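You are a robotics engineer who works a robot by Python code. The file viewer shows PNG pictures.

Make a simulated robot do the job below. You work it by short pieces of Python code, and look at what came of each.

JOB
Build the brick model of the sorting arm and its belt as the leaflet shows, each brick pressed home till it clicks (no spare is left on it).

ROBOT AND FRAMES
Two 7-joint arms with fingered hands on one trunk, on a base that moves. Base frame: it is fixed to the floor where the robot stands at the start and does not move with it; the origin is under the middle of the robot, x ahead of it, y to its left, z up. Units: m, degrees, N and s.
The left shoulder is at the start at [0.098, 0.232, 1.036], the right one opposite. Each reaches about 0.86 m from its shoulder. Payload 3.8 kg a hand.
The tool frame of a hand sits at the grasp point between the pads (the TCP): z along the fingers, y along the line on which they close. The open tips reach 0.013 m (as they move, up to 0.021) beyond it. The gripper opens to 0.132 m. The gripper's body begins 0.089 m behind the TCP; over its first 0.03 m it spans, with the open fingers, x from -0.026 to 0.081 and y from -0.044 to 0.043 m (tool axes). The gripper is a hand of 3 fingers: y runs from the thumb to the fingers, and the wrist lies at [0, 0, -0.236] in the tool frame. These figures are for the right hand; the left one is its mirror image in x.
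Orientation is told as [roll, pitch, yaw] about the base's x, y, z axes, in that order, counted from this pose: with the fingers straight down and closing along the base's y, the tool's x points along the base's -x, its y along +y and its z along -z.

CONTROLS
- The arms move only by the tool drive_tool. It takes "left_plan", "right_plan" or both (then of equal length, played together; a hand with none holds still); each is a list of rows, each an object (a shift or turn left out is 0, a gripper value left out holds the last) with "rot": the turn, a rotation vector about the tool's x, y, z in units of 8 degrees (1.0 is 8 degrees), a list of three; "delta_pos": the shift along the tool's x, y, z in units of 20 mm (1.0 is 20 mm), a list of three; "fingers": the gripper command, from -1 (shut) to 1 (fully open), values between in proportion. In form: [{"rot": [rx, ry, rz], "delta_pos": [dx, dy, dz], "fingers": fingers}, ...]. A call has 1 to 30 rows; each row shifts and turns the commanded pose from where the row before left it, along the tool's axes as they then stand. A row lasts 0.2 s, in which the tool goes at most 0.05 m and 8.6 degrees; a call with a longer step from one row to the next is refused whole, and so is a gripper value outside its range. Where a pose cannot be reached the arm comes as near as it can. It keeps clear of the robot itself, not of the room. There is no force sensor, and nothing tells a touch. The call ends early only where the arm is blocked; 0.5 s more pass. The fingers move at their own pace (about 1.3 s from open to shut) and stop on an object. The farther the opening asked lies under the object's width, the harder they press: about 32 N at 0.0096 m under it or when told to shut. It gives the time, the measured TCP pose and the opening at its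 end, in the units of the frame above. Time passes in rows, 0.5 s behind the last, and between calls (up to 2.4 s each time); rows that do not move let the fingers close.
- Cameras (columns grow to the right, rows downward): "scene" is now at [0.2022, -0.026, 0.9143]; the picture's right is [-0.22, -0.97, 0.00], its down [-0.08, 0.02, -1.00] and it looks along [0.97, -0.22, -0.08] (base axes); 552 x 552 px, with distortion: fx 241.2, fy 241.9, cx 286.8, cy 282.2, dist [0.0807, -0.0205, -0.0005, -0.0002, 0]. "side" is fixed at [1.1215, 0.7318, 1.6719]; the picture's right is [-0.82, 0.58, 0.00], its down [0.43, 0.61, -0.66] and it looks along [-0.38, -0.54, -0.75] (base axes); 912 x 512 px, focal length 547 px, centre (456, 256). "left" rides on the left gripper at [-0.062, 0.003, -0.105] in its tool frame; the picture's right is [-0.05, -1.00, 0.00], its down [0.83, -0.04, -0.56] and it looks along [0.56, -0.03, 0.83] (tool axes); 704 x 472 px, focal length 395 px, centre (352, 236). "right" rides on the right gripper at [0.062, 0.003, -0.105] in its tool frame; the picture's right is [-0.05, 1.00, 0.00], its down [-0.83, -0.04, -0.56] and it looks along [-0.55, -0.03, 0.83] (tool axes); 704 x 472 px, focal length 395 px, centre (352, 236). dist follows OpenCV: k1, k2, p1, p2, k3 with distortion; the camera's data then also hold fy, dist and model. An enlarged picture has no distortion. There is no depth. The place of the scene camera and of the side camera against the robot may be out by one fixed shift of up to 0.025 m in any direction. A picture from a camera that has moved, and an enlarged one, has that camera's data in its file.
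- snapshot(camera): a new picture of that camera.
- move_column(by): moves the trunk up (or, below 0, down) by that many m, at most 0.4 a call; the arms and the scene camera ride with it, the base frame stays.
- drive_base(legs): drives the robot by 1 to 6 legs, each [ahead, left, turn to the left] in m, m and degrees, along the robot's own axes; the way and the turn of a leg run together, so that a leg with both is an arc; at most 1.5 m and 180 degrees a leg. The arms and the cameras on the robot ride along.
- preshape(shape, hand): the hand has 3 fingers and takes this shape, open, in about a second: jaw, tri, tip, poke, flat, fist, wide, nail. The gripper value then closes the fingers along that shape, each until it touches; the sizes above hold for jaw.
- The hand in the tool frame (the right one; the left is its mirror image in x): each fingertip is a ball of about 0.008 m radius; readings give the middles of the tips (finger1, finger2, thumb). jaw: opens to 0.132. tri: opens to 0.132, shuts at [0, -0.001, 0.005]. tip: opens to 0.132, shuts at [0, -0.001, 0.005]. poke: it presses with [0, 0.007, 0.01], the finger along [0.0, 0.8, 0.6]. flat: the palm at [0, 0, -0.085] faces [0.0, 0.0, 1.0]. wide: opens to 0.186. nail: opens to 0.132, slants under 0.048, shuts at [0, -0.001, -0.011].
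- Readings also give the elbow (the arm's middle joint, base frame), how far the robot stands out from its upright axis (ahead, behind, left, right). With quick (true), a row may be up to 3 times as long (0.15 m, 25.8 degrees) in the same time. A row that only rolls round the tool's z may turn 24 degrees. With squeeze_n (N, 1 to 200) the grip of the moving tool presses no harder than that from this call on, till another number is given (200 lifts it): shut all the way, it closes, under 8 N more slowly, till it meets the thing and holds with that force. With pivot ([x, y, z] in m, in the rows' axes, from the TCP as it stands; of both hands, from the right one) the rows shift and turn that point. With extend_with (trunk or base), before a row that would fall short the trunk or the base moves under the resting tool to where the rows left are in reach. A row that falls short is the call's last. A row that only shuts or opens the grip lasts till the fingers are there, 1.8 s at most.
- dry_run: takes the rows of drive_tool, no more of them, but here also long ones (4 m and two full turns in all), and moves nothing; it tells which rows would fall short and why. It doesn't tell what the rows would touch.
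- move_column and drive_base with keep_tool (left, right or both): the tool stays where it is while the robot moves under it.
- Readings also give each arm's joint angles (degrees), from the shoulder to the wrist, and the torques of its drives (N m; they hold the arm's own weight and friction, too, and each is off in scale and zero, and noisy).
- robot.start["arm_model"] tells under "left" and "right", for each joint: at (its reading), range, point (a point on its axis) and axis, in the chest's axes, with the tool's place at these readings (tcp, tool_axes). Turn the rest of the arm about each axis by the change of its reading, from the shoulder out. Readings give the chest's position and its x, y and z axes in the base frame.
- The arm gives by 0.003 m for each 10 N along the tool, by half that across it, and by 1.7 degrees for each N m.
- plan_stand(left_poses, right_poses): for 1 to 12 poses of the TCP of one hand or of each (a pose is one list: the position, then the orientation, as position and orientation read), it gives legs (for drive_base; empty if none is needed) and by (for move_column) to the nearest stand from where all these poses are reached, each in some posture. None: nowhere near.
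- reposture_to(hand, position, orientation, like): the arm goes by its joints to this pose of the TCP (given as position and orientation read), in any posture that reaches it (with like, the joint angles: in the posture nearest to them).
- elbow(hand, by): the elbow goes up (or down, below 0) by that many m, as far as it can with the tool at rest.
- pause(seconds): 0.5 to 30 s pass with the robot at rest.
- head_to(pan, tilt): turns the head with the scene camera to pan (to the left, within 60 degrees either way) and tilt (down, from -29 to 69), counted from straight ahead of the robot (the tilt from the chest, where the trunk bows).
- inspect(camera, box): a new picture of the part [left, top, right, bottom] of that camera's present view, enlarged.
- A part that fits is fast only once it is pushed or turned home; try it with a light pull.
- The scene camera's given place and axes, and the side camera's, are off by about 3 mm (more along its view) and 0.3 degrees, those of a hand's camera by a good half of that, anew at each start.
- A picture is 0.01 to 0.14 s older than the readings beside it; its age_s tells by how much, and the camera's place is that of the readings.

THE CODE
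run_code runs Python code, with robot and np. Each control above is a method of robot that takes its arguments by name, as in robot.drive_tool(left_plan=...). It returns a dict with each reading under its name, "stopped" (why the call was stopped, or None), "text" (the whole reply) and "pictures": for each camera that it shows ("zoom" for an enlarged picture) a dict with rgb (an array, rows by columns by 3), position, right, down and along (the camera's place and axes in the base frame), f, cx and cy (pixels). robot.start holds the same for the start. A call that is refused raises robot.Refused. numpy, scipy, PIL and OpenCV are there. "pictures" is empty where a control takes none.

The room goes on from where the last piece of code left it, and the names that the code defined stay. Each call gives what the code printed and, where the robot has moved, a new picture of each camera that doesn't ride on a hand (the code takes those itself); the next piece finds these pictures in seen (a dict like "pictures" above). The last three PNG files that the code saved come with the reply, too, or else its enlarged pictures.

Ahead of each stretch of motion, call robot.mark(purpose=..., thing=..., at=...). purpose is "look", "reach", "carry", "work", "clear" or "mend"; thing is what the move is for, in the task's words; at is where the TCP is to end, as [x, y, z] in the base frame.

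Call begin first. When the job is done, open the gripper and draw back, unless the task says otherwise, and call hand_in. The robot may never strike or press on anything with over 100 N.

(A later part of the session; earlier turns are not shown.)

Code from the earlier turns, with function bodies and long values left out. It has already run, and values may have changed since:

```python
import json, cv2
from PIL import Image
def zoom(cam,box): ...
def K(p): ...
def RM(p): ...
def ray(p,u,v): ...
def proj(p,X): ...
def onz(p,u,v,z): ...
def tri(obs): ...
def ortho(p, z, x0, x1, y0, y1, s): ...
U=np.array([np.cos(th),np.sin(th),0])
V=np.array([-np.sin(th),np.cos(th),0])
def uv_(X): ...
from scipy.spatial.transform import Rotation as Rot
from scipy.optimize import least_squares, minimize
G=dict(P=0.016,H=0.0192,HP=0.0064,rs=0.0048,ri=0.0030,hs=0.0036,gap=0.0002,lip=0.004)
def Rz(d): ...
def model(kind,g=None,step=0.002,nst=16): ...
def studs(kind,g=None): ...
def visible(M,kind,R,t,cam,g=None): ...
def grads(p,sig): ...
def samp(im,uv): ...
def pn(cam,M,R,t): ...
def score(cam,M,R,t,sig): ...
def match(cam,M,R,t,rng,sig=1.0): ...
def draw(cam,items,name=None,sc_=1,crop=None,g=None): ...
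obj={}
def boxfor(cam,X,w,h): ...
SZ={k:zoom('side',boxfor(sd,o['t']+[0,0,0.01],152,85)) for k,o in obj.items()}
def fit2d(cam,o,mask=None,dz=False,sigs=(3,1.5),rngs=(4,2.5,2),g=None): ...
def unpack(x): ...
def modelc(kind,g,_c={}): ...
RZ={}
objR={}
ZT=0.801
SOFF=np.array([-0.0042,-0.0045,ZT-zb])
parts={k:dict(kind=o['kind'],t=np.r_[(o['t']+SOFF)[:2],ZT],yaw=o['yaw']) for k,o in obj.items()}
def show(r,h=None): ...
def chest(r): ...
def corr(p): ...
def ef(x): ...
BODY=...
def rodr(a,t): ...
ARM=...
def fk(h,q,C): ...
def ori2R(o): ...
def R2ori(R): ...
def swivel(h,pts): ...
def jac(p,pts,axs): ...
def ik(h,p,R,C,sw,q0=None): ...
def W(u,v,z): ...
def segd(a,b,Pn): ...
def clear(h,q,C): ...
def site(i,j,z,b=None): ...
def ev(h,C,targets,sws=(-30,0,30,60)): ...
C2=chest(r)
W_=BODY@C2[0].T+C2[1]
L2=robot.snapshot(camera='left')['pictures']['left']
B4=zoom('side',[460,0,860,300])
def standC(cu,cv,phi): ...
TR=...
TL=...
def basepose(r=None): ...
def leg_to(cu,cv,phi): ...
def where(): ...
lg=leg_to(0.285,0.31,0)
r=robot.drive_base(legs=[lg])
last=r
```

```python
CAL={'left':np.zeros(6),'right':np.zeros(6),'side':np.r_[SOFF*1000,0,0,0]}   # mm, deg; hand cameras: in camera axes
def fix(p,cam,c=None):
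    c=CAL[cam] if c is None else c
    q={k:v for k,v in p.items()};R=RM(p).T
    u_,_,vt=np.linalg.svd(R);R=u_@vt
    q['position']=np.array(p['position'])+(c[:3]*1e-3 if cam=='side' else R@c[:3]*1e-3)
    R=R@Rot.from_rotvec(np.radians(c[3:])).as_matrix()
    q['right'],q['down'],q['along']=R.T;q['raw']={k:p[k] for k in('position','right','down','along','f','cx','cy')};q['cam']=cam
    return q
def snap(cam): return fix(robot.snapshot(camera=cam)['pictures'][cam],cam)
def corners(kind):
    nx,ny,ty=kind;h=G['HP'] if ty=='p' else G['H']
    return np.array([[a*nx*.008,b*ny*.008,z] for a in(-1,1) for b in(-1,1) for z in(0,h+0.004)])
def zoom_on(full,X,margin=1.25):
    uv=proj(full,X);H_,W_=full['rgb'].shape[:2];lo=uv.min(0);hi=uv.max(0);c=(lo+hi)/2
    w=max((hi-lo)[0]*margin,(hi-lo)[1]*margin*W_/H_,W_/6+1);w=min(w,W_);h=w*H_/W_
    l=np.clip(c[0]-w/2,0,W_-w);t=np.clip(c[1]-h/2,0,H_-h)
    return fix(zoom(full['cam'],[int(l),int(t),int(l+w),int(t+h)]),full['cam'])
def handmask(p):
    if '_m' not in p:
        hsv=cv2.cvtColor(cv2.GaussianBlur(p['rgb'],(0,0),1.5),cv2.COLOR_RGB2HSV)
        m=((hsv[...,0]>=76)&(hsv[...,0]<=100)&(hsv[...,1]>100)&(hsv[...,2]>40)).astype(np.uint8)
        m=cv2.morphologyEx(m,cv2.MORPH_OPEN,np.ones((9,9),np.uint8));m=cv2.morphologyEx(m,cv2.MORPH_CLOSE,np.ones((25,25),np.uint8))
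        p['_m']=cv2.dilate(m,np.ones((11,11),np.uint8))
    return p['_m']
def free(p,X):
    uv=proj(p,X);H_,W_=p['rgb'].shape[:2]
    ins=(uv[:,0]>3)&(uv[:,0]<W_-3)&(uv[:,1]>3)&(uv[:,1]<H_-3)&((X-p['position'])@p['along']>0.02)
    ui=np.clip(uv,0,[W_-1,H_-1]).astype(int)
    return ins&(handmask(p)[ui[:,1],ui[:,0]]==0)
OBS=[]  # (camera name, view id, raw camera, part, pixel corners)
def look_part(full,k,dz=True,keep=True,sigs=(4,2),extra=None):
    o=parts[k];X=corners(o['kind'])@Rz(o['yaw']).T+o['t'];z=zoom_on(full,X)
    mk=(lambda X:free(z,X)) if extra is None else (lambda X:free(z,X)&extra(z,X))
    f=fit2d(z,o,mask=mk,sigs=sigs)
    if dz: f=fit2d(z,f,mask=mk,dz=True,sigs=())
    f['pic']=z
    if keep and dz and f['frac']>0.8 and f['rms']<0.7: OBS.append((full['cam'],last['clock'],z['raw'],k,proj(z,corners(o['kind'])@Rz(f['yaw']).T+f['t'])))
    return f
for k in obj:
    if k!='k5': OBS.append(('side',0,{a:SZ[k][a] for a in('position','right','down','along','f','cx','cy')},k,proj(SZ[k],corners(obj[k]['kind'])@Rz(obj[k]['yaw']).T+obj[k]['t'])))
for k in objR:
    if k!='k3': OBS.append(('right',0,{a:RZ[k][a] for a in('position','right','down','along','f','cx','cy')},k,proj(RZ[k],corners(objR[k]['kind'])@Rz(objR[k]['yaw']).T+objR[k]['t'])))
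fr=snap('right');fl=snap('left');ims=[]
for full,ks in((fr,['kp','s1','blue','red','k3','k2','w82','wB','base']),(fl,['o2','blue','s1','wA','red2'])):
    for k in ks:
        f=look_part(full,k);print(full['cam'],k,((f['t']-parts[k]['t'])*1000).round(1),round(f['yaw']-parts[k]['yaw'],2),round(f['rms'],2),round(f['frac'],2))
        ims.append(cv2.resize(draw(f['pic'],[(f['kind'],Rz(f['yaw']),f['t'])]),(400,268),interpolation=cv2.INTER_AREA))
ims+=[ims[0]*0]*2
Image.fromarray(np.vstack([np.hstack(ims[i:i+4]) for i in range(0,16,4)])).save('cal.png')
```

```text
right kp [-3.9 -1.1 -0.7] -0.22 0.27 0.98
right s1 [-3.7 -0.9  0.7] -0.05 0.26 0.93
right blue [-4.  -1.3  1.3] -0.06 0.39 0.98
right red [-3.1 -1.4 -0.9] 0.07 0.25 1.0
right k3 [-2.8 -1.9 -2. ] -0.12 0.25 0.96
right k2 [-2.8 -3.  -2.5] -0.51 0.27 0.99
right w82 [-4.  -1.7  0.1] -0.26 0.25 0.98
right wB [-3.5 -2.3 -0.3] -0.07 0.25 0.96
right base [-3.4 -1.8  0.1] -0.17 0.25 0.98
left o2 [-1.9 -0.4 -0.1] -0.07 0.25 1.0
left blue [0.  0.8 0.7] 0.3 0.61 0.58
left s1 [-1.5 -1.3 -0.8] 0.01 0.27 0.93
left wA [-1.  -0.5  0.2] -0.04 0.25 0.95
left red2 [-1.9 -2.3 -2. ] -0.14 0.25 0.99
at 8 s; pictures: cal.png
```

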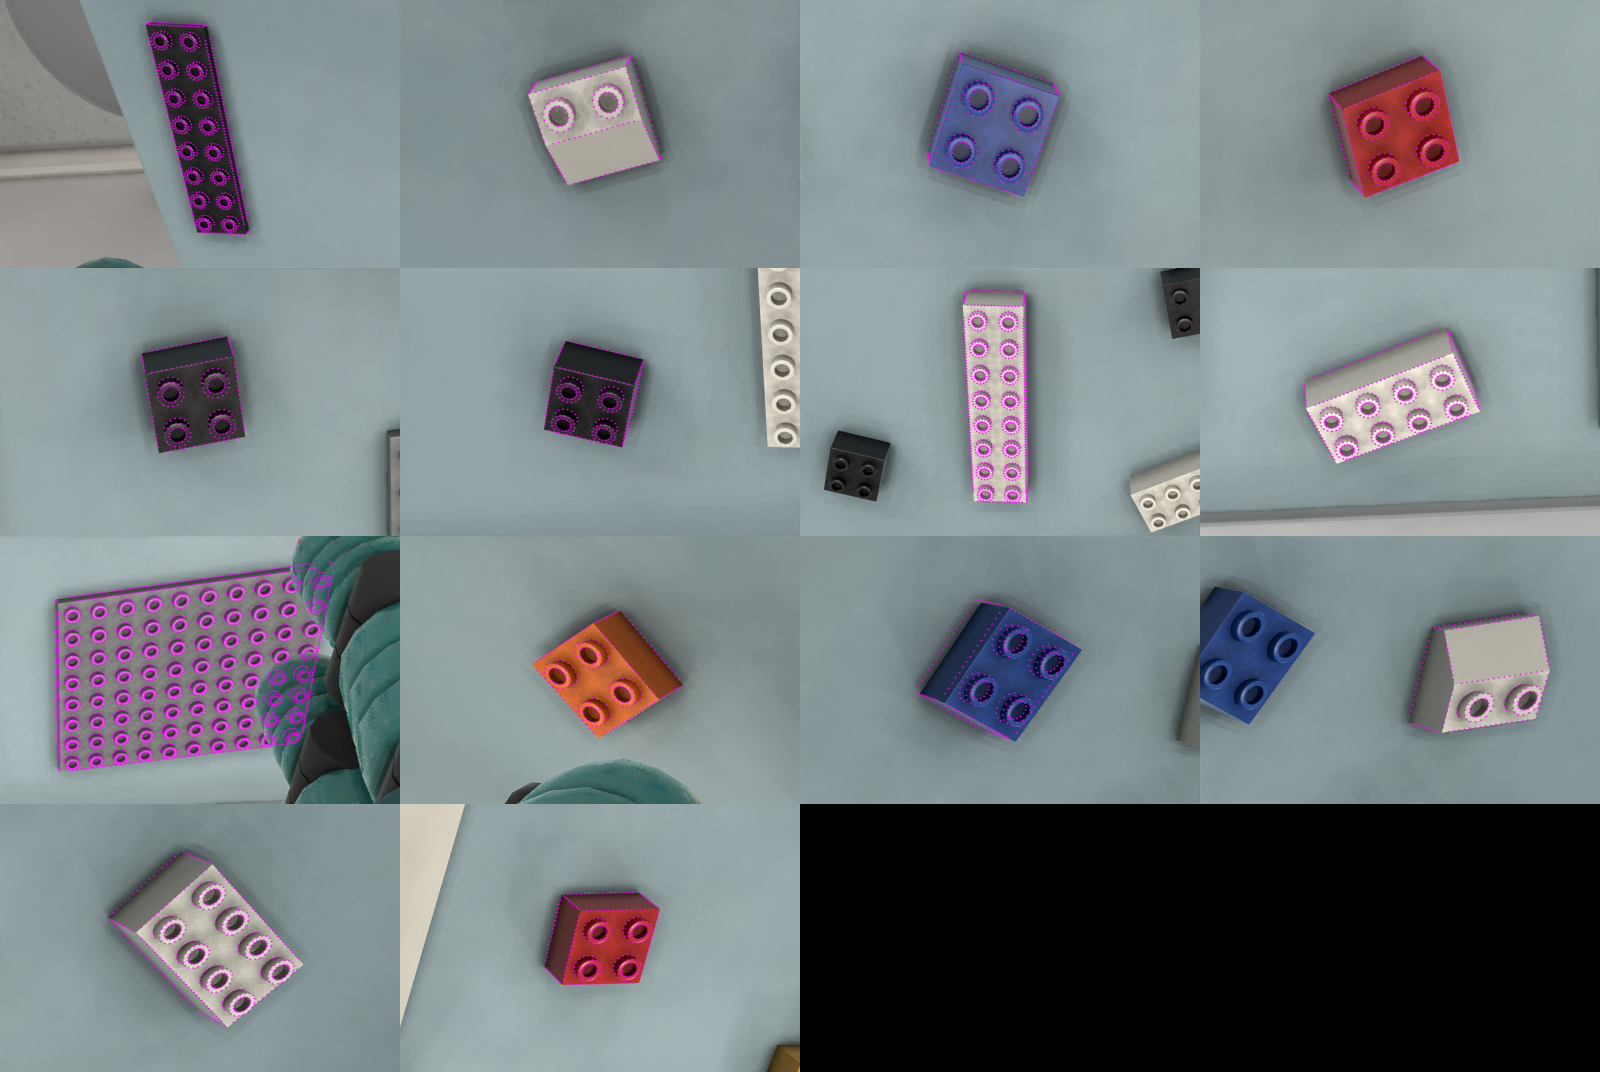

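```python
def BA(verbose=True,skip=()):
    global ZT
    ob=[o for o in OBS if o[3] not in skip]
    ks=sorted({o[3] for o in ob});vs=sorted({(o[0],o[1]) for o in ob if o[0]!='side'});cams=['left','right','side']
    n0=19;n1=n0+3*len(ks)
    def f(x):
        out=[]
        for cam,vid,raw,k,uv in ob:
            c=x[6*cams.index(cam):][:6].copy()
            if cam!='side': c+=x[n1+6*vs.index((cam,vid)):][:6]
            i=n0+3*ks.index(k);o=P0[k]
            X=corners(o['kind'])@Rz(o['yaw']+x[i+2]).T+np.r_[o['t'][:2]+x[i:i+2]*1e-3,ZT+x[18]*1e-3]
            out.append(((proj(fix(raw,cam,c),X)-uv)/1.0).ravel())
        out+=[x[0:6]/[1.5,1.5,1.5,.17,.17,.17],x[6:12]/[1.5,1.5,1.5,.17,.17,.17],x[12:18]/[15,15,15,.3,.3,.3],(x[n1:].reshape(-1,6)/[.6,.6,.6,.12,.12,.12]).ravel()]
        return np.concatenate(out)
    x=np.zeros(n1+6*len(vs));x[:18]=np.r_[CAL['left'],CAL['right'],CAL['side']]
    s=least_squares(f,x,loss='soft_l1',f_scale=2,max_nfev=12);x=s.x
    for i,c in enumerate(cams): CAL[c]=x[6*i:6*i+6].copy()
    ZT+=x[18]*1e-3
    for j,k in enumerate(ks):
        i=n0+3*j;P0[k]=dict(kind=P0[k]['kind'],t=np.r_[P0[k]['t'][:2]+x[i:i+2]*1e-3,ZT],yaw=P0[k]['yaw']+x[i+2])
    if verbose:
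        print({c:v.round(2) for c,v in CAL.items()},'ZT',round(ZT,4),'rms',np.sqrt(np.mean(s.fun**2)).round(2))
        for j,v in enumerate(vs): print(v,x[n1+6*j:][:6].round(2))
import copy
P0=copy.deepcopy(parts);BA()
dk5=P0['o2']['t']-parts['o2']['t'];P0['k5']['t']=parts['k5']['t']+dk5
for k in P0: parts[k]=copy.deepcopy(P0[k])
print({k:parts[k]['t'].round(4) for k in('base','wA','k5')})
# ---- motion helpers
def meas(h,r=None):
    r=r or last;return np.array(r[h+'_position'],float),ori2R(r[h+'_orientation'])
CMD={h:meas(h) for h in('left','right')};GRIP={'left':1.,'right':1.}
def fcmd(w): return float(np.clip(w/0.066-1,-1,1))
def down(yaw): return ori2R([0,0,yaw])
def yaw_of(R): return R2ori(R)[2]
def curve(pts,rad):
    pts=[np.array(p,float) for p in pts];out=[pts[0]]
    rad=rad if hasattr(rad,'__len__') else [rad]*len(pts)
    for i in range(1,len(pts)-1):
        a,b,c=pts[i-1:i+2];la=np.linalg.norm(b-a);lc=np.linalg.norm(c-b)
        ra=min(rad[i-1],la*(0.85 if i==1 else 0.5));rc=min(rad[i-1],lc*(0.85 if i==len(pts)-2 else 0.5))
        p0=b+(a-b)/max(la,1e-9)*ra;p2=b+(c-b)/max(lc,1e-9)*rc
        for s in np.linspace(0,1,15): out.append((1-s)**2*p0+2*s*(1-s)*b+s*s*p2)
    out.append(pts[-1]);out=np.array(out)
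    s=np.r_[0,np.cumsum(np.linalg.norm(np.diff(out,axis=0),axis=1)+1e-9)]
    ss=np.linspace(0,s[-1],400);return np.c_[[np.interp(ss,s,out[:,i]) for i in range(3)]].T,ss
def path(start,vias,Rend,rad=0.05,turn=(0.0,1.0),vmax=0.042,v0=0.012,v1=0.008,acc=0.014,dyaw=None):
    """poses, one per row, along a rounded line; the hand turns between the given fractions of the way"""
    p0,Ra=start;Pn,ss=curve([p0]+list(vias),rad);L=ss[-1]
    fr_=np.clip((ss/L-turn[0])/(turn[1]-turn[0]),0,1);fr_=0.6*fr_+0.4*fr_*fr_*(3-2*fr_)
    dy=(yaw_of(Rend)-yaw_of(Ra)+180)%360-180 if dyaw is None else dyaw
    rest=Rot.from_matrix((Rz(dy)@Ra).T@Rend).as_rotvec();ang=np.hypot(dy,np.degrees(np.linalg.norm(rest)))
    v=np.minimum(vmax,np.minimum(np.sqrt(v0**2+2*acc*ss),np.sqrt(v1**2+2*acc*(L-ss))))
    dt=np.maximum(np.diff(ss)/((v[1:]+v[:-1])/2),np.diff(fr_)*ang/8.0);T=np.r_[0,np.cumsum(dt)]
    n=max(1,int(np.ceil(T[-1])));out=[]
    for tt in np.linspace(0,T[-1],n+1)[1:]:
        f_=np.interp(tt,T,fr_);out.append((np.array([np.interp(tt,T,Pn[:,i]) for i in range(3)]),Rz(dy*f_)@Ra@Rot.from_rotvec(rest*f_).as_matrix()))
    return out
def rows_of(start,poses,grips=None):
    p,R=start;rows=[]
    for i,(p2,R2) in enumerate(poses):
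        row={'delta_pos':[float(a) for a in R.T@(p2-p)/0.02],'rot':[float(a) for a in np.degrees(Rot.from_matrix(R.T@R2).as_rotvec())/8]}
        if grips is not None and grips[i] is not None: row['fingers']=float(grips[i])
        rows.append(row);p,R=p2,R2
    return rows
def dry(h,poses):
    r=robot.dry_run(**{h+'_plan':rows_of(CMD[h],poses)[:30]});print(r['text']);return r
LOG=[]
def go(h,poses,grips=None,quiet=False,**kw):
    global last
    rows=rows_of(CMD[h],poses,grips);q0=last[h+'_joint angles'];c0=CMD[h];Cc=chest(last)
    r=robot.drive_tool(**{h+'_plan':rows},**kw);last=r;CMD[h]=poses[-1]
    LOG.append(dict(h=h,q0=q0,start=c0,poses=poses,q1=r[h+'_joint angles'],C=Cc,C1=chest(r)))
    if grips is not None and any(g is not None for g in grips): GRIP[h]=[g for g in grips if g is not None][-1]
    if not quiet or r['stopped']: rep(h)
    return r
def rep(h):
    r=last;p,R=meas(h);pts=fk(h,r[h+'_joint angles'],chest(r))[2]
    print('t',r['clock'],'stopped',r['stopped'],'| pos',p,'err mm',((p-CMD[h][0])*1000).round(1),'rot err',np.degrees(Rot.from_matrix(R@CMD[h][1].T).as_rotvec()).round(2),'width',r[h+'_width'])
    print('   q',r[h+'_joint angles'],'swivel %.0f'%swivel(h,pts),'leaflet clearance %.3f'%clear(h,r[h+'_joint angles'],chest(r)),'chest z',r['chest position'][2],'tips',r[h+'_fingertips'])
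def grasp_yaw(k,axis,near,sym=180):
    """tool yaw that closes along the part's own x (axis 0) or y (axis 1), nearest to a given yaw"""
    y=parts[k]['yaw']+(-90 if axis==0 else 0);return near+(y-near+sym/2)%sym-sym/2
gy=grasp_yaw('wA',0,-14);print(gy)
hov=parts['wA']['t']+[0,0,0.075]
ps=path(CMD['right'],[hov+[0,0,0.1],hov],down(gy),rad=0.1,turn=(0,0.85));print(len(ps))
dry('right',ps);print(hov)
```

```text
{'left': array([-0.38, -0.13, -0.17,  0.05, -0.04,  0.04]), 'right': array([ 0.41,  0.85,  0.81, -0.  ,  0.08, -0.05]), 'side': array([-4.34, -4.39, -8.72, -0.01, -0.  ,  0.02])} ZT 0.8008 rms 0.37
('left', 7.7) [-0.34 -0.11 -0.15  0.03 -0.02  0.02]
('right', 0) [-0.22  0.26  0.49  0.1  -0.07 -0.01]
('right', 7.7) [ 0.59  0.5   0.23 -0.09  0.12 -0.02]
{'base': array([0.9511, 0.0017, 0.8008]), 'wA': array([ 0.6025, -0.1693,  0.8008]), 'k5': array([0.7481, 0.5818, 0.8008])}
-53.52228104466221
9
every row is in reach
right fingertips at the last pose, as now bent (base frame): [[0.655, -0.116, 0.871], [0.669, -0.135, 0.871], [0.543, -0.214, 0.872]]
[ 0.60245543 -0.16933228  0.87584289]
at 8 s; pictures: scene, side
```

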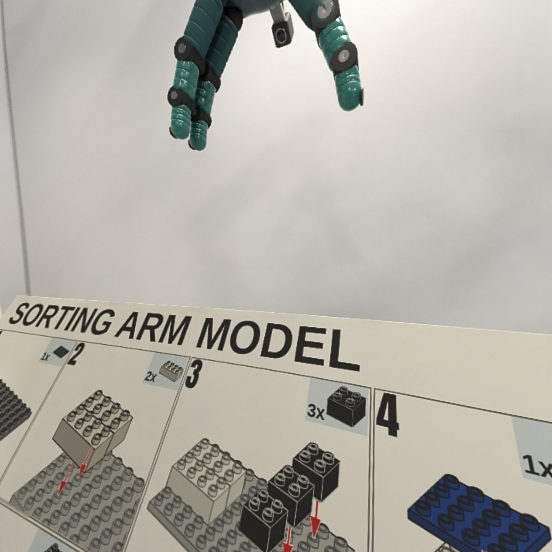

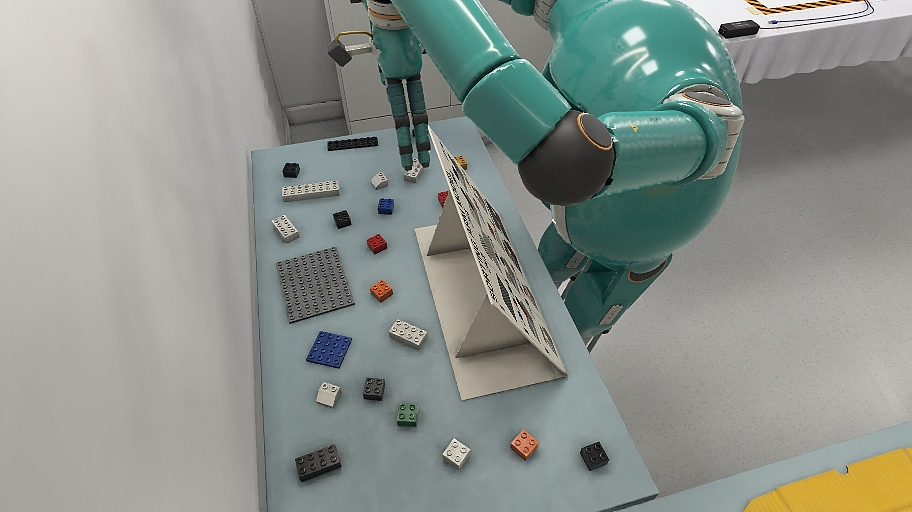

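```python
hov=parts['wA']['t']+[0,0,0.06]
ps=path(CMD['right'],[hov+[0,0,0.1],hov],down(gy),rad=0.1,turn=(0,0.85))
robot.mark(purpose='reach',thing='white 2x4 brick',at=list(map(float,hov)))
go('right',ps,[fcmd(0.088)]+[None]*(len(ps)-1))
fr=snap('right');f=look_part(fr,'wA',sigs=(8,4,2));k='wA'
print(((f['t']-parts[k]['t'])*1000).round(1),round(f['yaw']-parts[k]['yaw'],2),f['rms'],f['frac'])
Image.fromarray(fr['rgb']).save('r.png');draw(f['pic'],[(f['kind'],Rz(f['yaw']),f['t'])],'z.png')
```

```text
t 10.0 stopped None | pos [ 0.6027 -0.1684  0.8602] err mm [ 0.2  0.9 -0.6] rot err [-0.04 -0.28  0.02] width 0.0857
   q [63.6, 76.3, -68.4, 127.2, 78.0, -77.5, 9.6] swivel 7 leaflet clearance 0.126 chest z 1.1784 tips [[0.0123, 0.0511, 0.0054], [-0.012, 0.0508, 0.0049], [0.0001, -0.0526, 0.0044]]
[-1.4 -0.6  1.1] 0.01 0.49596996561507717 0.9456521739130435
at 10 s; pictures: scene, side, r.png, z.png
```

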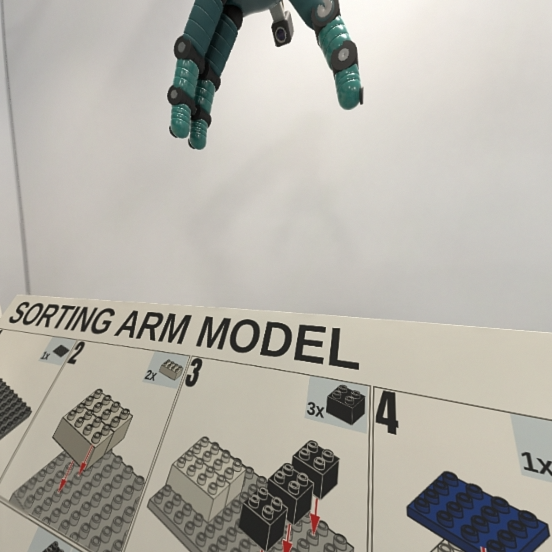

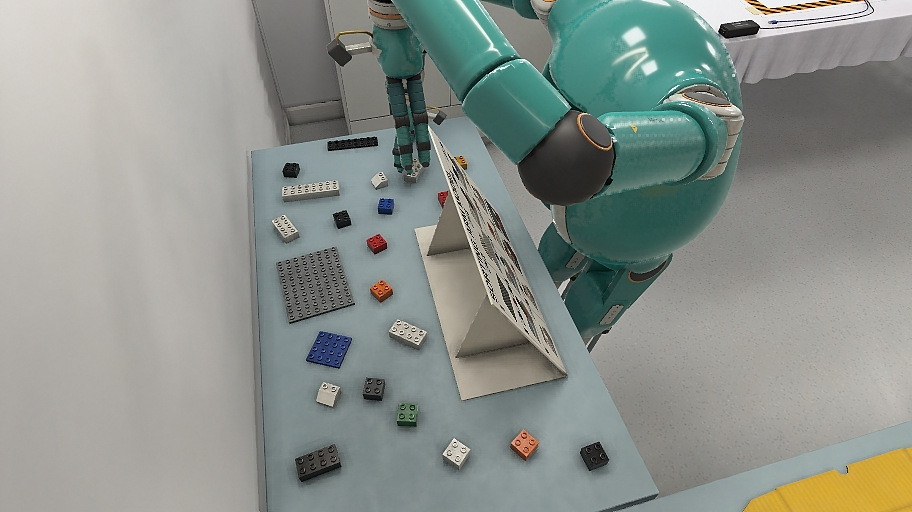

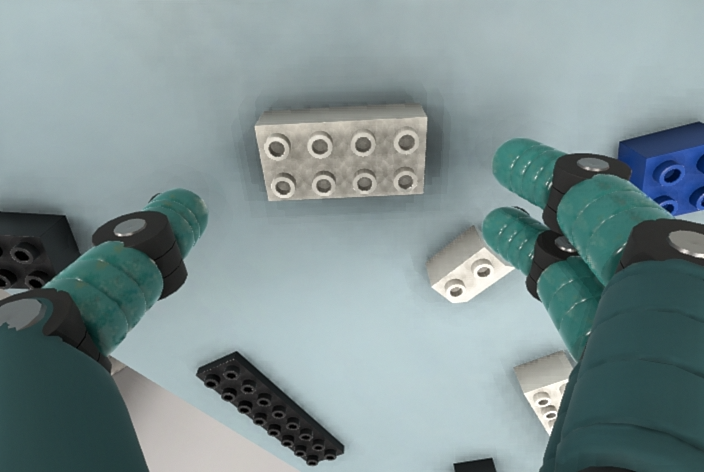

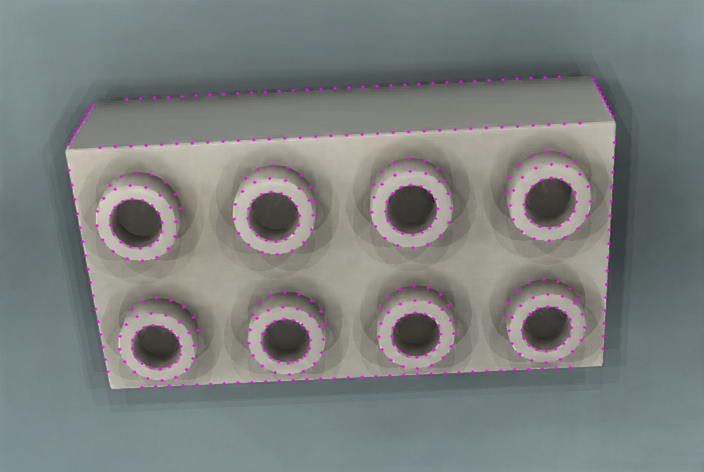

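```python
def tips_overlay(h,full,name):
    p,R=meas(h);ims=[]
    for tp in last[h+'_fingertips']:
        X=p+R@np.array(tp);z=zoom_on(full,X+0.011*np.array([[1,0,0],[-1,0,0],[0,1,0],[0,-1,0]]),1.3)
        d=X-z['position'];D=np.linalg.norm(d);d/=D;a=np.cross(d,[0,0,1.]);a/=np.linalg.norm(a);b=np.cross(d,a)
        an=np.linspace(0,2*np.pi,60);im=z['rgb'].copy()
        for u,v in proj(z,X+0.008*(np.outer(np.cos(an),a)+np.outer(np.sin(an),b))): cv2.circle(im,(int(u),int(v)),1,(255,0,255),-1)
        ims.append(im[:,100:604])
    Image.fromarray(np.hstack(ims)).save(name)
tips_overlay('right',fr,'tips.png')
def sim(h,q0,start,poses,C,Wt=None,bias=0,qr=None):
    m=ARM[h];q=np.array(q0,float);Wt=np.ones(7) if Wt is None else Wt;out=[]
    pp,RR,_,_=fk(h,q,C);dp=pp-start[0];prev=start
    for p2,R2 in poses:
        for s in (0.25,0.5,0.75,1,1):
            p=prev[0]+s*(p2-prev[0])+dp;R=prev[1]@Rot.from_rotvec(s*Rot.from_matrix(prev[1].T@R2).as_rotvec()).as_matrix()
            pp,RR,pts,axs=fk(h,q,C);J=jac(pp,pts,axs);e=np.r_[p-pp,Rot.from_matrix(R@RR.T).as_rotvec()];w=1/Wt.copy()
            for it in range(3):
                Jp=(w[:,None]*J.T)@np.linalg.inv(J@(w[:,None]*J.T)+1e-5*np.eye(6));dq=np.degrees(Jp@e)
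                if bias: dq+=bias*(np.eye(7)-Jp@J)@(qr-q)
                bad=((q+dq<m['rng'][:,0])|(q+dq>m['rng'][:,1]))&(w>1e-5)
                if not bad.any(): break
                w[bad]=1e-6
            q=np.clip(q+dq,m['rng'][:,0],m['rng'][:,1])
        prev=(p2,R2);out.append(q.copy())
    return out
l=LOG[-1];q=sim(l['h'],l['q0'],l['start'],l['poses'],l['C'])[-1];print(q.round(1),swivel('right',fk('right',q,l['C'])[2]),l['q1'])
```

```text
[ 54.1  73.4 -56.4 126.8  76.2 -84.2   7.9] 0.058388825180076806 [63.6, 76.3, -68.4, 127.2, 78.0, -77.5, 9.6]
at 10 s; pictures: tips.png
```

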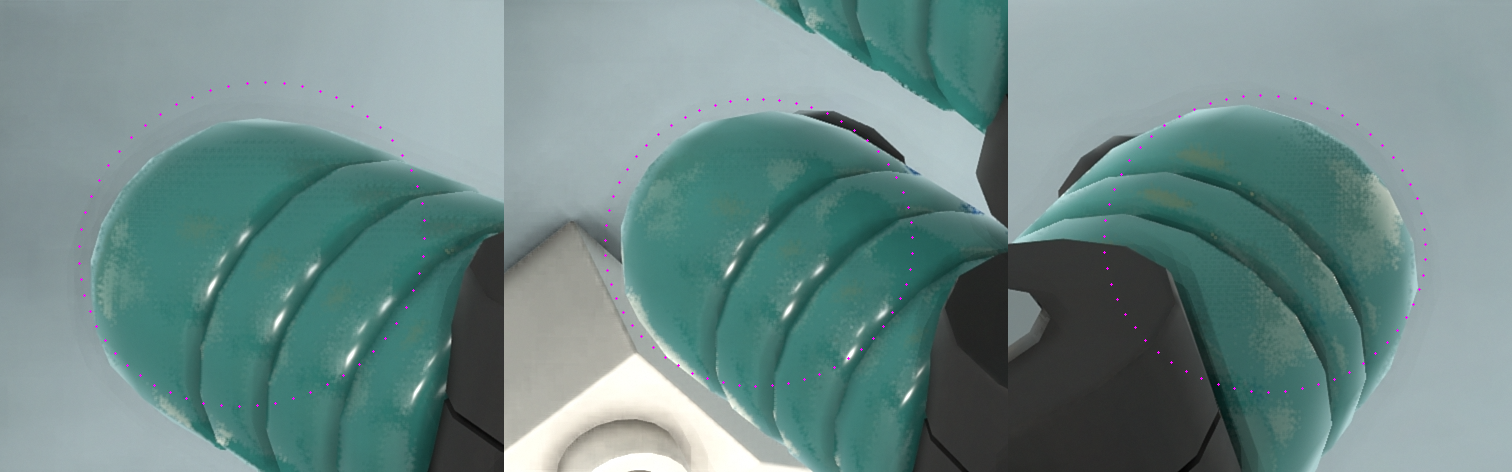

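```python
def grasp_pose(f,yaw,tip_h,dx=0.0):
    R=down(yaw);return np.r_[f['t'][:2],ZT+tip_h+0.005]+R@[dx,0.0006,0],R
gp,gR=grasp_pose(f,gy,0.014)
ps=path(CMD['right'],[gp+[0,0,0.015],gp],gR,rad=0.02,v1=0.004,acc=0.008)
robot.mark(purpose='reach',thing='white 2x4 brick',at=list(map(float,gp)))
go('right',ps+[ps[-1],ps[-1]],[None]*(len(ps)+1)+[-1])
fr=snap('right');Image.fromarray(fr['rgb']).save('r.png')
```

```text
t 13.0 stopped None | pos [ 0.6032 -0.1698  0.8197] err mm [ 1.7 -0.2 -0.1] rot err [-0.04 -0.28  0.02] width 0.0571
   q [59.8, 73.4, -70.7, 124.2, 72.4, -74.6, 9.3] swivel 7 leaflet clearance 0.128 chest z 1.1784 tips [[0.0121, 0.0351, 0.0057], [-0.0115, 0.0352, 0.0047], [0.0006, -0.0391, 0.0036]]
at 13 s; pictures: scene, side, r.png
```

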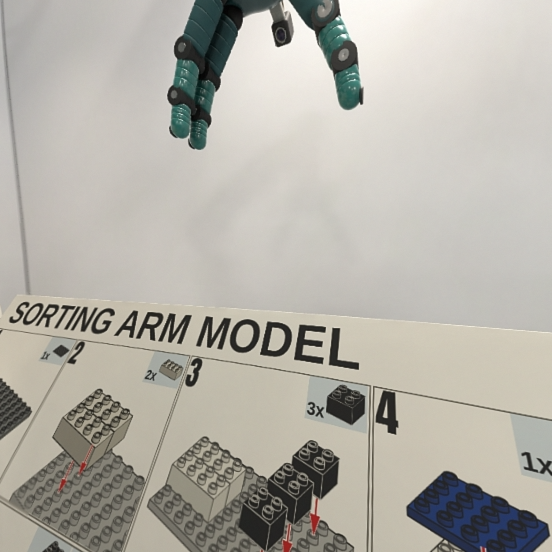

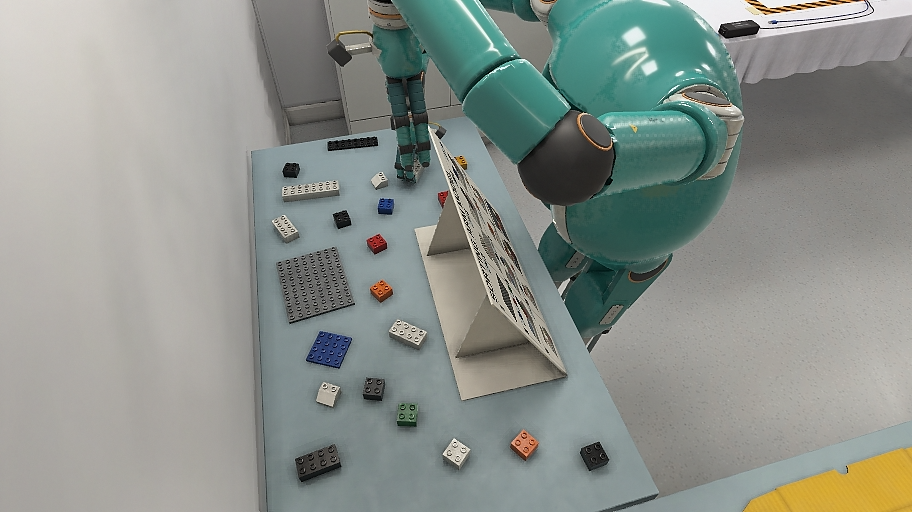

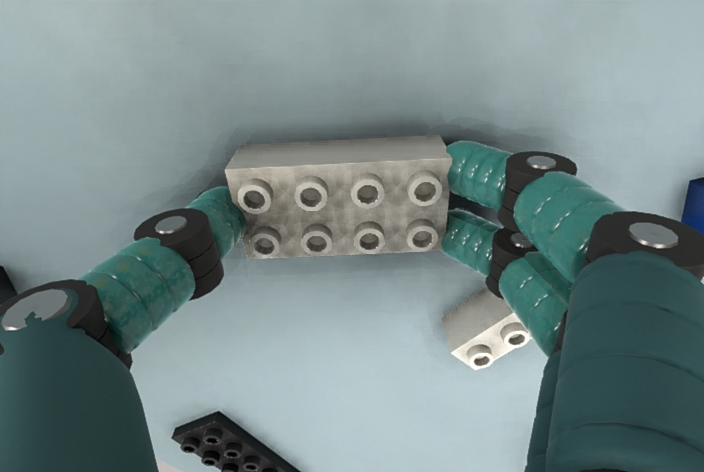

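```python
def fit6(cam,kind,R,t,mask=None,sigs=(4,2),rngs=(5,3,2),prior_tilt=None):
    M=model(kind);M=M[visible(M,kind,R,t,cam)]
    if mask is not None: M=M[mask(M[:,:3]@R.T+t)]
    c=np.array([0,0,G['HP'] if kind[2]=='p' else G['H']])
    def P_(x):
        R2=R@Rot.from_rotvec(np.radians(x[3:])).as_matrix();return R2,t+R@c-R2@c+R@x[:3]*1e-3
    x=np.zeros(6);idx=[0,1,5]
    for s in sigs:
        def g(y):
            xx=x.copy();xx[idx]=y;return -score(cam,M,*P_(xx),s)
        x[idx]=minimize(g,x[idx],method='Nelder-Mead',options=dict(initial_simplex=x[idx]+np.vstack([np.zeros(3),np.eye(3)*0.8]),xatol=0.02,fatol=1e-4)).x
    if sigs: x=minimize(lambda x:-score(cam,M,*P_(x),2),x,method='Nelder-Mead',options=dict(initial_simplex=x+np.vstack([np.zeros(6),np.eye(6)*0.6]),xatol=0.02,fatol=1e-4)).x
    for r in rngs:
        q,n,w=match(cam,M,*P_(x),r)
        def f(x):
            R2,t2=P_(x);return w*((proj(cam,M[:,:3]@R2.T+t2)-q)*n).sum(1)
        s=least_squares(f,x,loss='cauchy',f_scale=0.8);x=s.x
    R2,t2=P_(x);return dict(kind=kind,R=R2,t=t2,rms=float(np.median(np.abs(s.fun[w>0]))),frac=float((w>0).mean()),n=len(M))
HELD={}
def set_held(h,k,f):
    p,R=meas(h);HELD[h]=dict(k=k,kind=f['kind'],R=R.T@Rz(f['yaw']),t=R.T@(np.r_[f['t'][:2],ZT]-p))
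    HELD[h]['t'][1]=-0.0018
def held_world(h):
    p,R=meas(h);o=HELD[h];return R@o['R'],p+R@o['t']
def look_held(h,full,name='held.png',sigs=(8,4,2)):
    o=HELD[h];R,t=held_world(h);z=zoom_on(full,corners(o['kind'])@R.T+t,1.2)
    f=fit6(z,o['kind'],R,t,mask=lambda X:free(z,X),sigs=sigs)
    p,Rt=meas(h);o['R']=Rt.T@f['R'];o['t']=Rt.T@(f['t']-p);o['pic']=z
    e=Rot.from_matrix(o['R']).as_matrix()[:,2]
    print('held',o['k'],'in tool mm',(o['t']*1000).round(1),'lean deg',np.degrees(e[:2]).round(2),'yaw',round(np.degrees(np.arctan2(o['R'][1,0],o['R'][0,0])),2),'rms %.2f frac %.2f'%(f['rms'],f['frac']))
    return draw(z,[(o['kind'],f['R'],f['t'])],name)
set_held('right','wA',f);look_held('right',fr,'held0.png');print(held_world('right')[1])
# where the hand must be before the turn
bp_,hd=basepose();c1=W(0.293,0.31,0);dth=7-hd
tg=site(1.5,4.5,0)-0.02*U-0.03*V;tg[2]=ZT+0.085
pre=bp_+Rz(-dth)@(tg-c1);print(uv_(pre))
ps=path(CMD['right'],[CMD['right'][0]+[0,0,0.066],pre],down(-14.3-dth),rad=0.05,turn=(0.15,1),v0=0.006,acc=0.01)
dry('right',ps)
print([round(swivel('right',fk('right',q,chest(last))[2])) for q in sim('right',last['right_joint angles'],CMD['right'],ps,chest(last))])
```

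```text
held wA in tool mm [ 0.1 -2.7 17.4] lean deg [0.3  0.44] yaw -90.08 rms 0.48 frac 0.94
[ 0.60103724 -0.17135663  0.80227087]
[0.823 0.07  0.886]
every row is in reach
right fingertips at the last pose, as now bent (base frame): [[0.812, -0.182, 0.881], [0.83, -0.198, 0.881], [0.772, -0.245, 0.882]]
[7, 7, 6, 4, 3, 1, 1, 0, 0]
at 13 s; pictures: scene, side, held0.png
```

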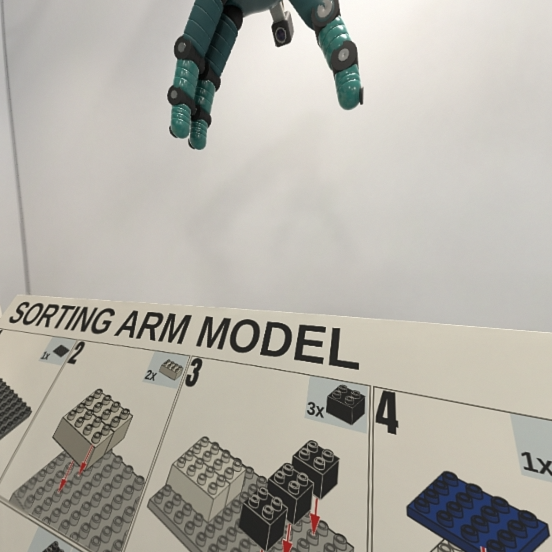

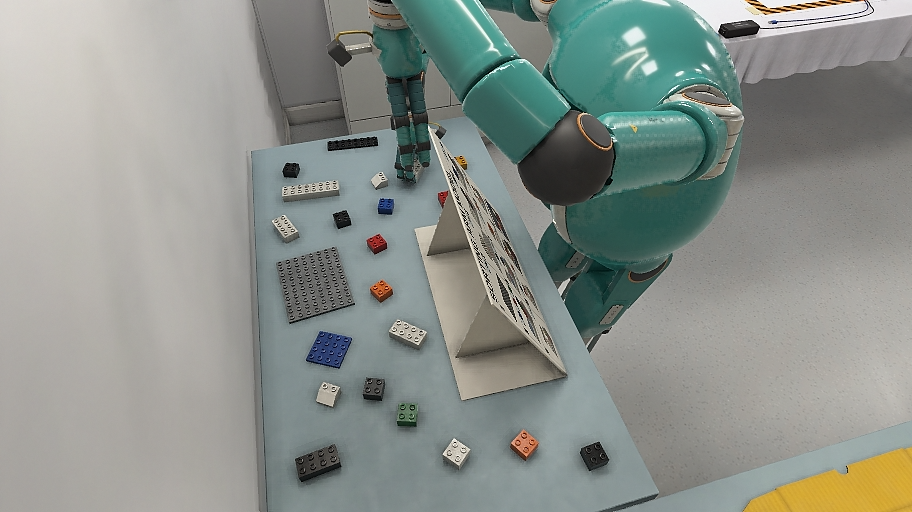

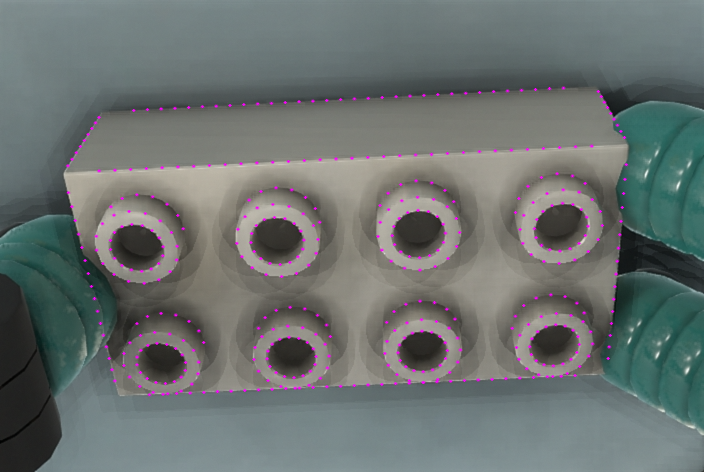

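```python
robot.mark(purpose='carry',thing='white 2x4 brick',at=list(map(float,tg)))
go('right',ps)
lg=leg_to(0.293,0.31,27);print(lg)
r=robot.drive_base(legs=[lg]);last=r;where()
for h in CMD: CMD[h]=meas(h)
rep('right');print(uv_(meas('right')[0]),uv_(meas('left')[0]),last['right_orientation'])
fr=snap('right');Image.fromarray(fr['rgb']).save('r.png')
look_held('right',fr)
fl=snap('left');Image.fromarray(fl['rgb']).save('l.png')
```

```text
t 15.2 stopped None | pos [ 0.7994 -0.2173  0.885 ] err mm [ 1.9 -1.3 -0.8] rot err [ 0.01 -0.14  0.2 ] width 0.0567
   q [78.3, 52.5, -69.1, 77.6, 85.3, -84.1, -27.9] swivel 0 leaflet clearance 0.192 chest z 1.1788 tips [[0.0121, 0.0351, 0.0057], [-0.0115, 0.0352, 0.0047], [0.0006, -0.0391, 0.0036]]
[0.0132, 0.0001, 27.1]
stand u,v,phi [0.292 0.311] 27.2
t 17.1 stopped None | pos [0.9513 0.0239 0.8856] err mm [0. 0. 0.] rot err [0. 0. 0.] width 0.0567
   q [78.3, 52.7, -69.1, 77.8, 85.1, -84.0, -27.7] swivel 0 leaflet clearance 0.111 chest z 1.1798 tips [[0.0121, 0.0351, 0.0057], [-0.0115, 0.0352, 0.0047], [0.0006, -0.0391, 0.0036]]
[0.886 0.348 0.886] [0.608 0.618 1.22 ] [-0.1, -0.2, -14.1]
held wA in tool mm [ 0.7 -3.6 16.5] lean deg [0.15 0.31] yaw -90.1 rms 0.43 frac 0.98
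at 17 s; pictures: scene, side, r.png, held.png, l.png
```

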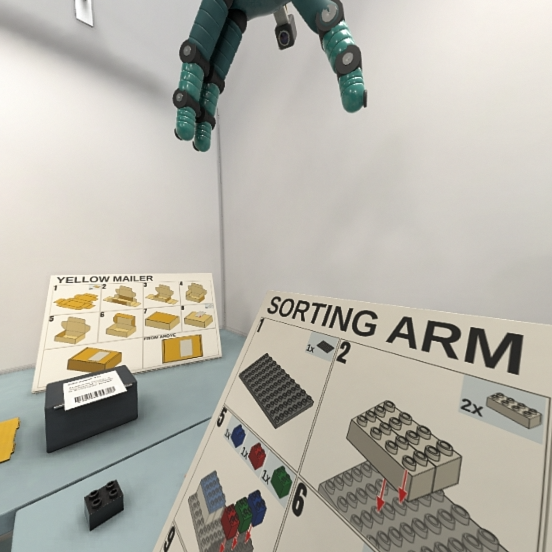

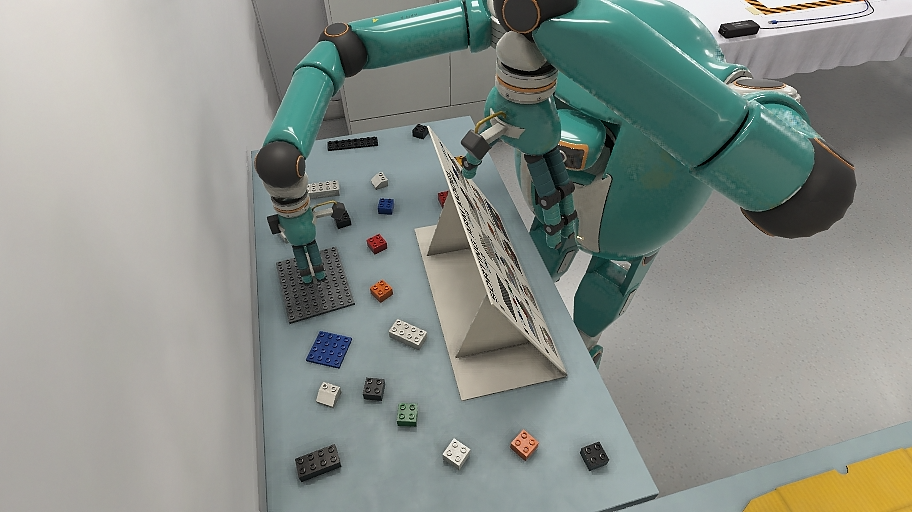

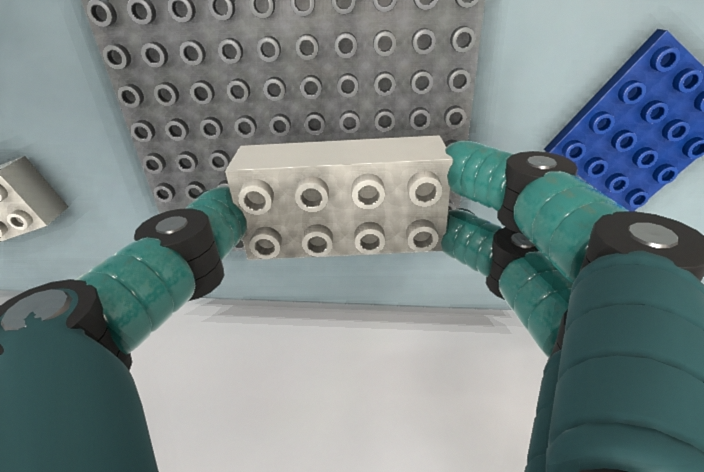

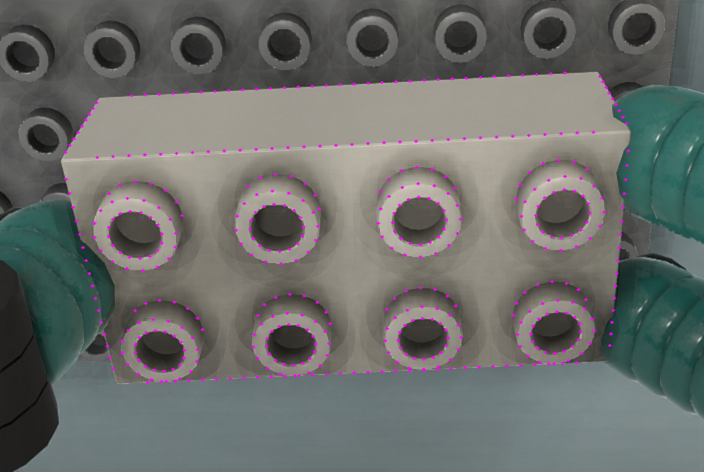

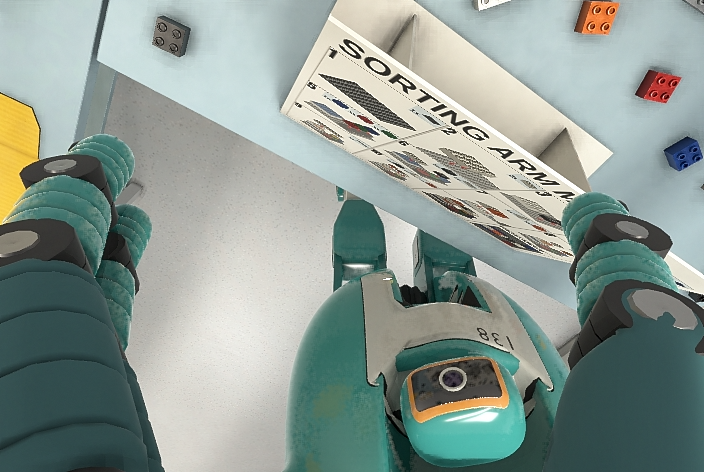

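```python
# camera mount against the TCP reading
def mount_of(pic,r,h):
    p,R=meas(h,r);return R.T@(np.array(pic['position'])-p),R.T@RM(pic).T
for h,pics in(('right',[(robot.start['pictures']['right'],robot.start),(fr['raw'],last)]),('left',[(robot.start['pictures']['left'],robot.start),(fl['raw'],last)])):
    for pic,r_ in pics:
        a,b=mount_of(pic,r_,h);print(h,(a*1000).round(1),b.T.round(4).tolist())
for i in range(2):
    q=robot.snapshot(camera='right');print(q['pictures']['right']['position'],q.get('right_position'))
Image.fromarray(zoom('side',[200,130,420,300])['rgb']).save('s.png')
```

```text
right [  61.9    3.5 -104.7] [[-0.0531, 0.9986, 0.0], [-0.8313, -0.0442, -0.5541], [-0.5533, -0.0294, 0.8324]]
right [  62.     1.9 -105.5] [[-0.0509, 0.9987, -0.0018], [-0.8309, -0.0434, -0.5548], [-0.5541, -0.0268, 0.832]]
left [ -62.7    5.3 -103.9] [[-0.0515, -0.9987, -0.002], [0.8297, -0.0416, -0.5565], [0.5558, -0.0303, 0.8308]]
left [ -60.7    2.9 -105.9] [[-0.0522, -0.9986, 0.0028], [0.8295, -0.045, -0.5567], [0.5561, -0.0267, 0.8307]]
[0.8913 0.0411 0.9909] None
[0.8913 0.0411 0.9909] None
at 17 s; pictures: s.png
```

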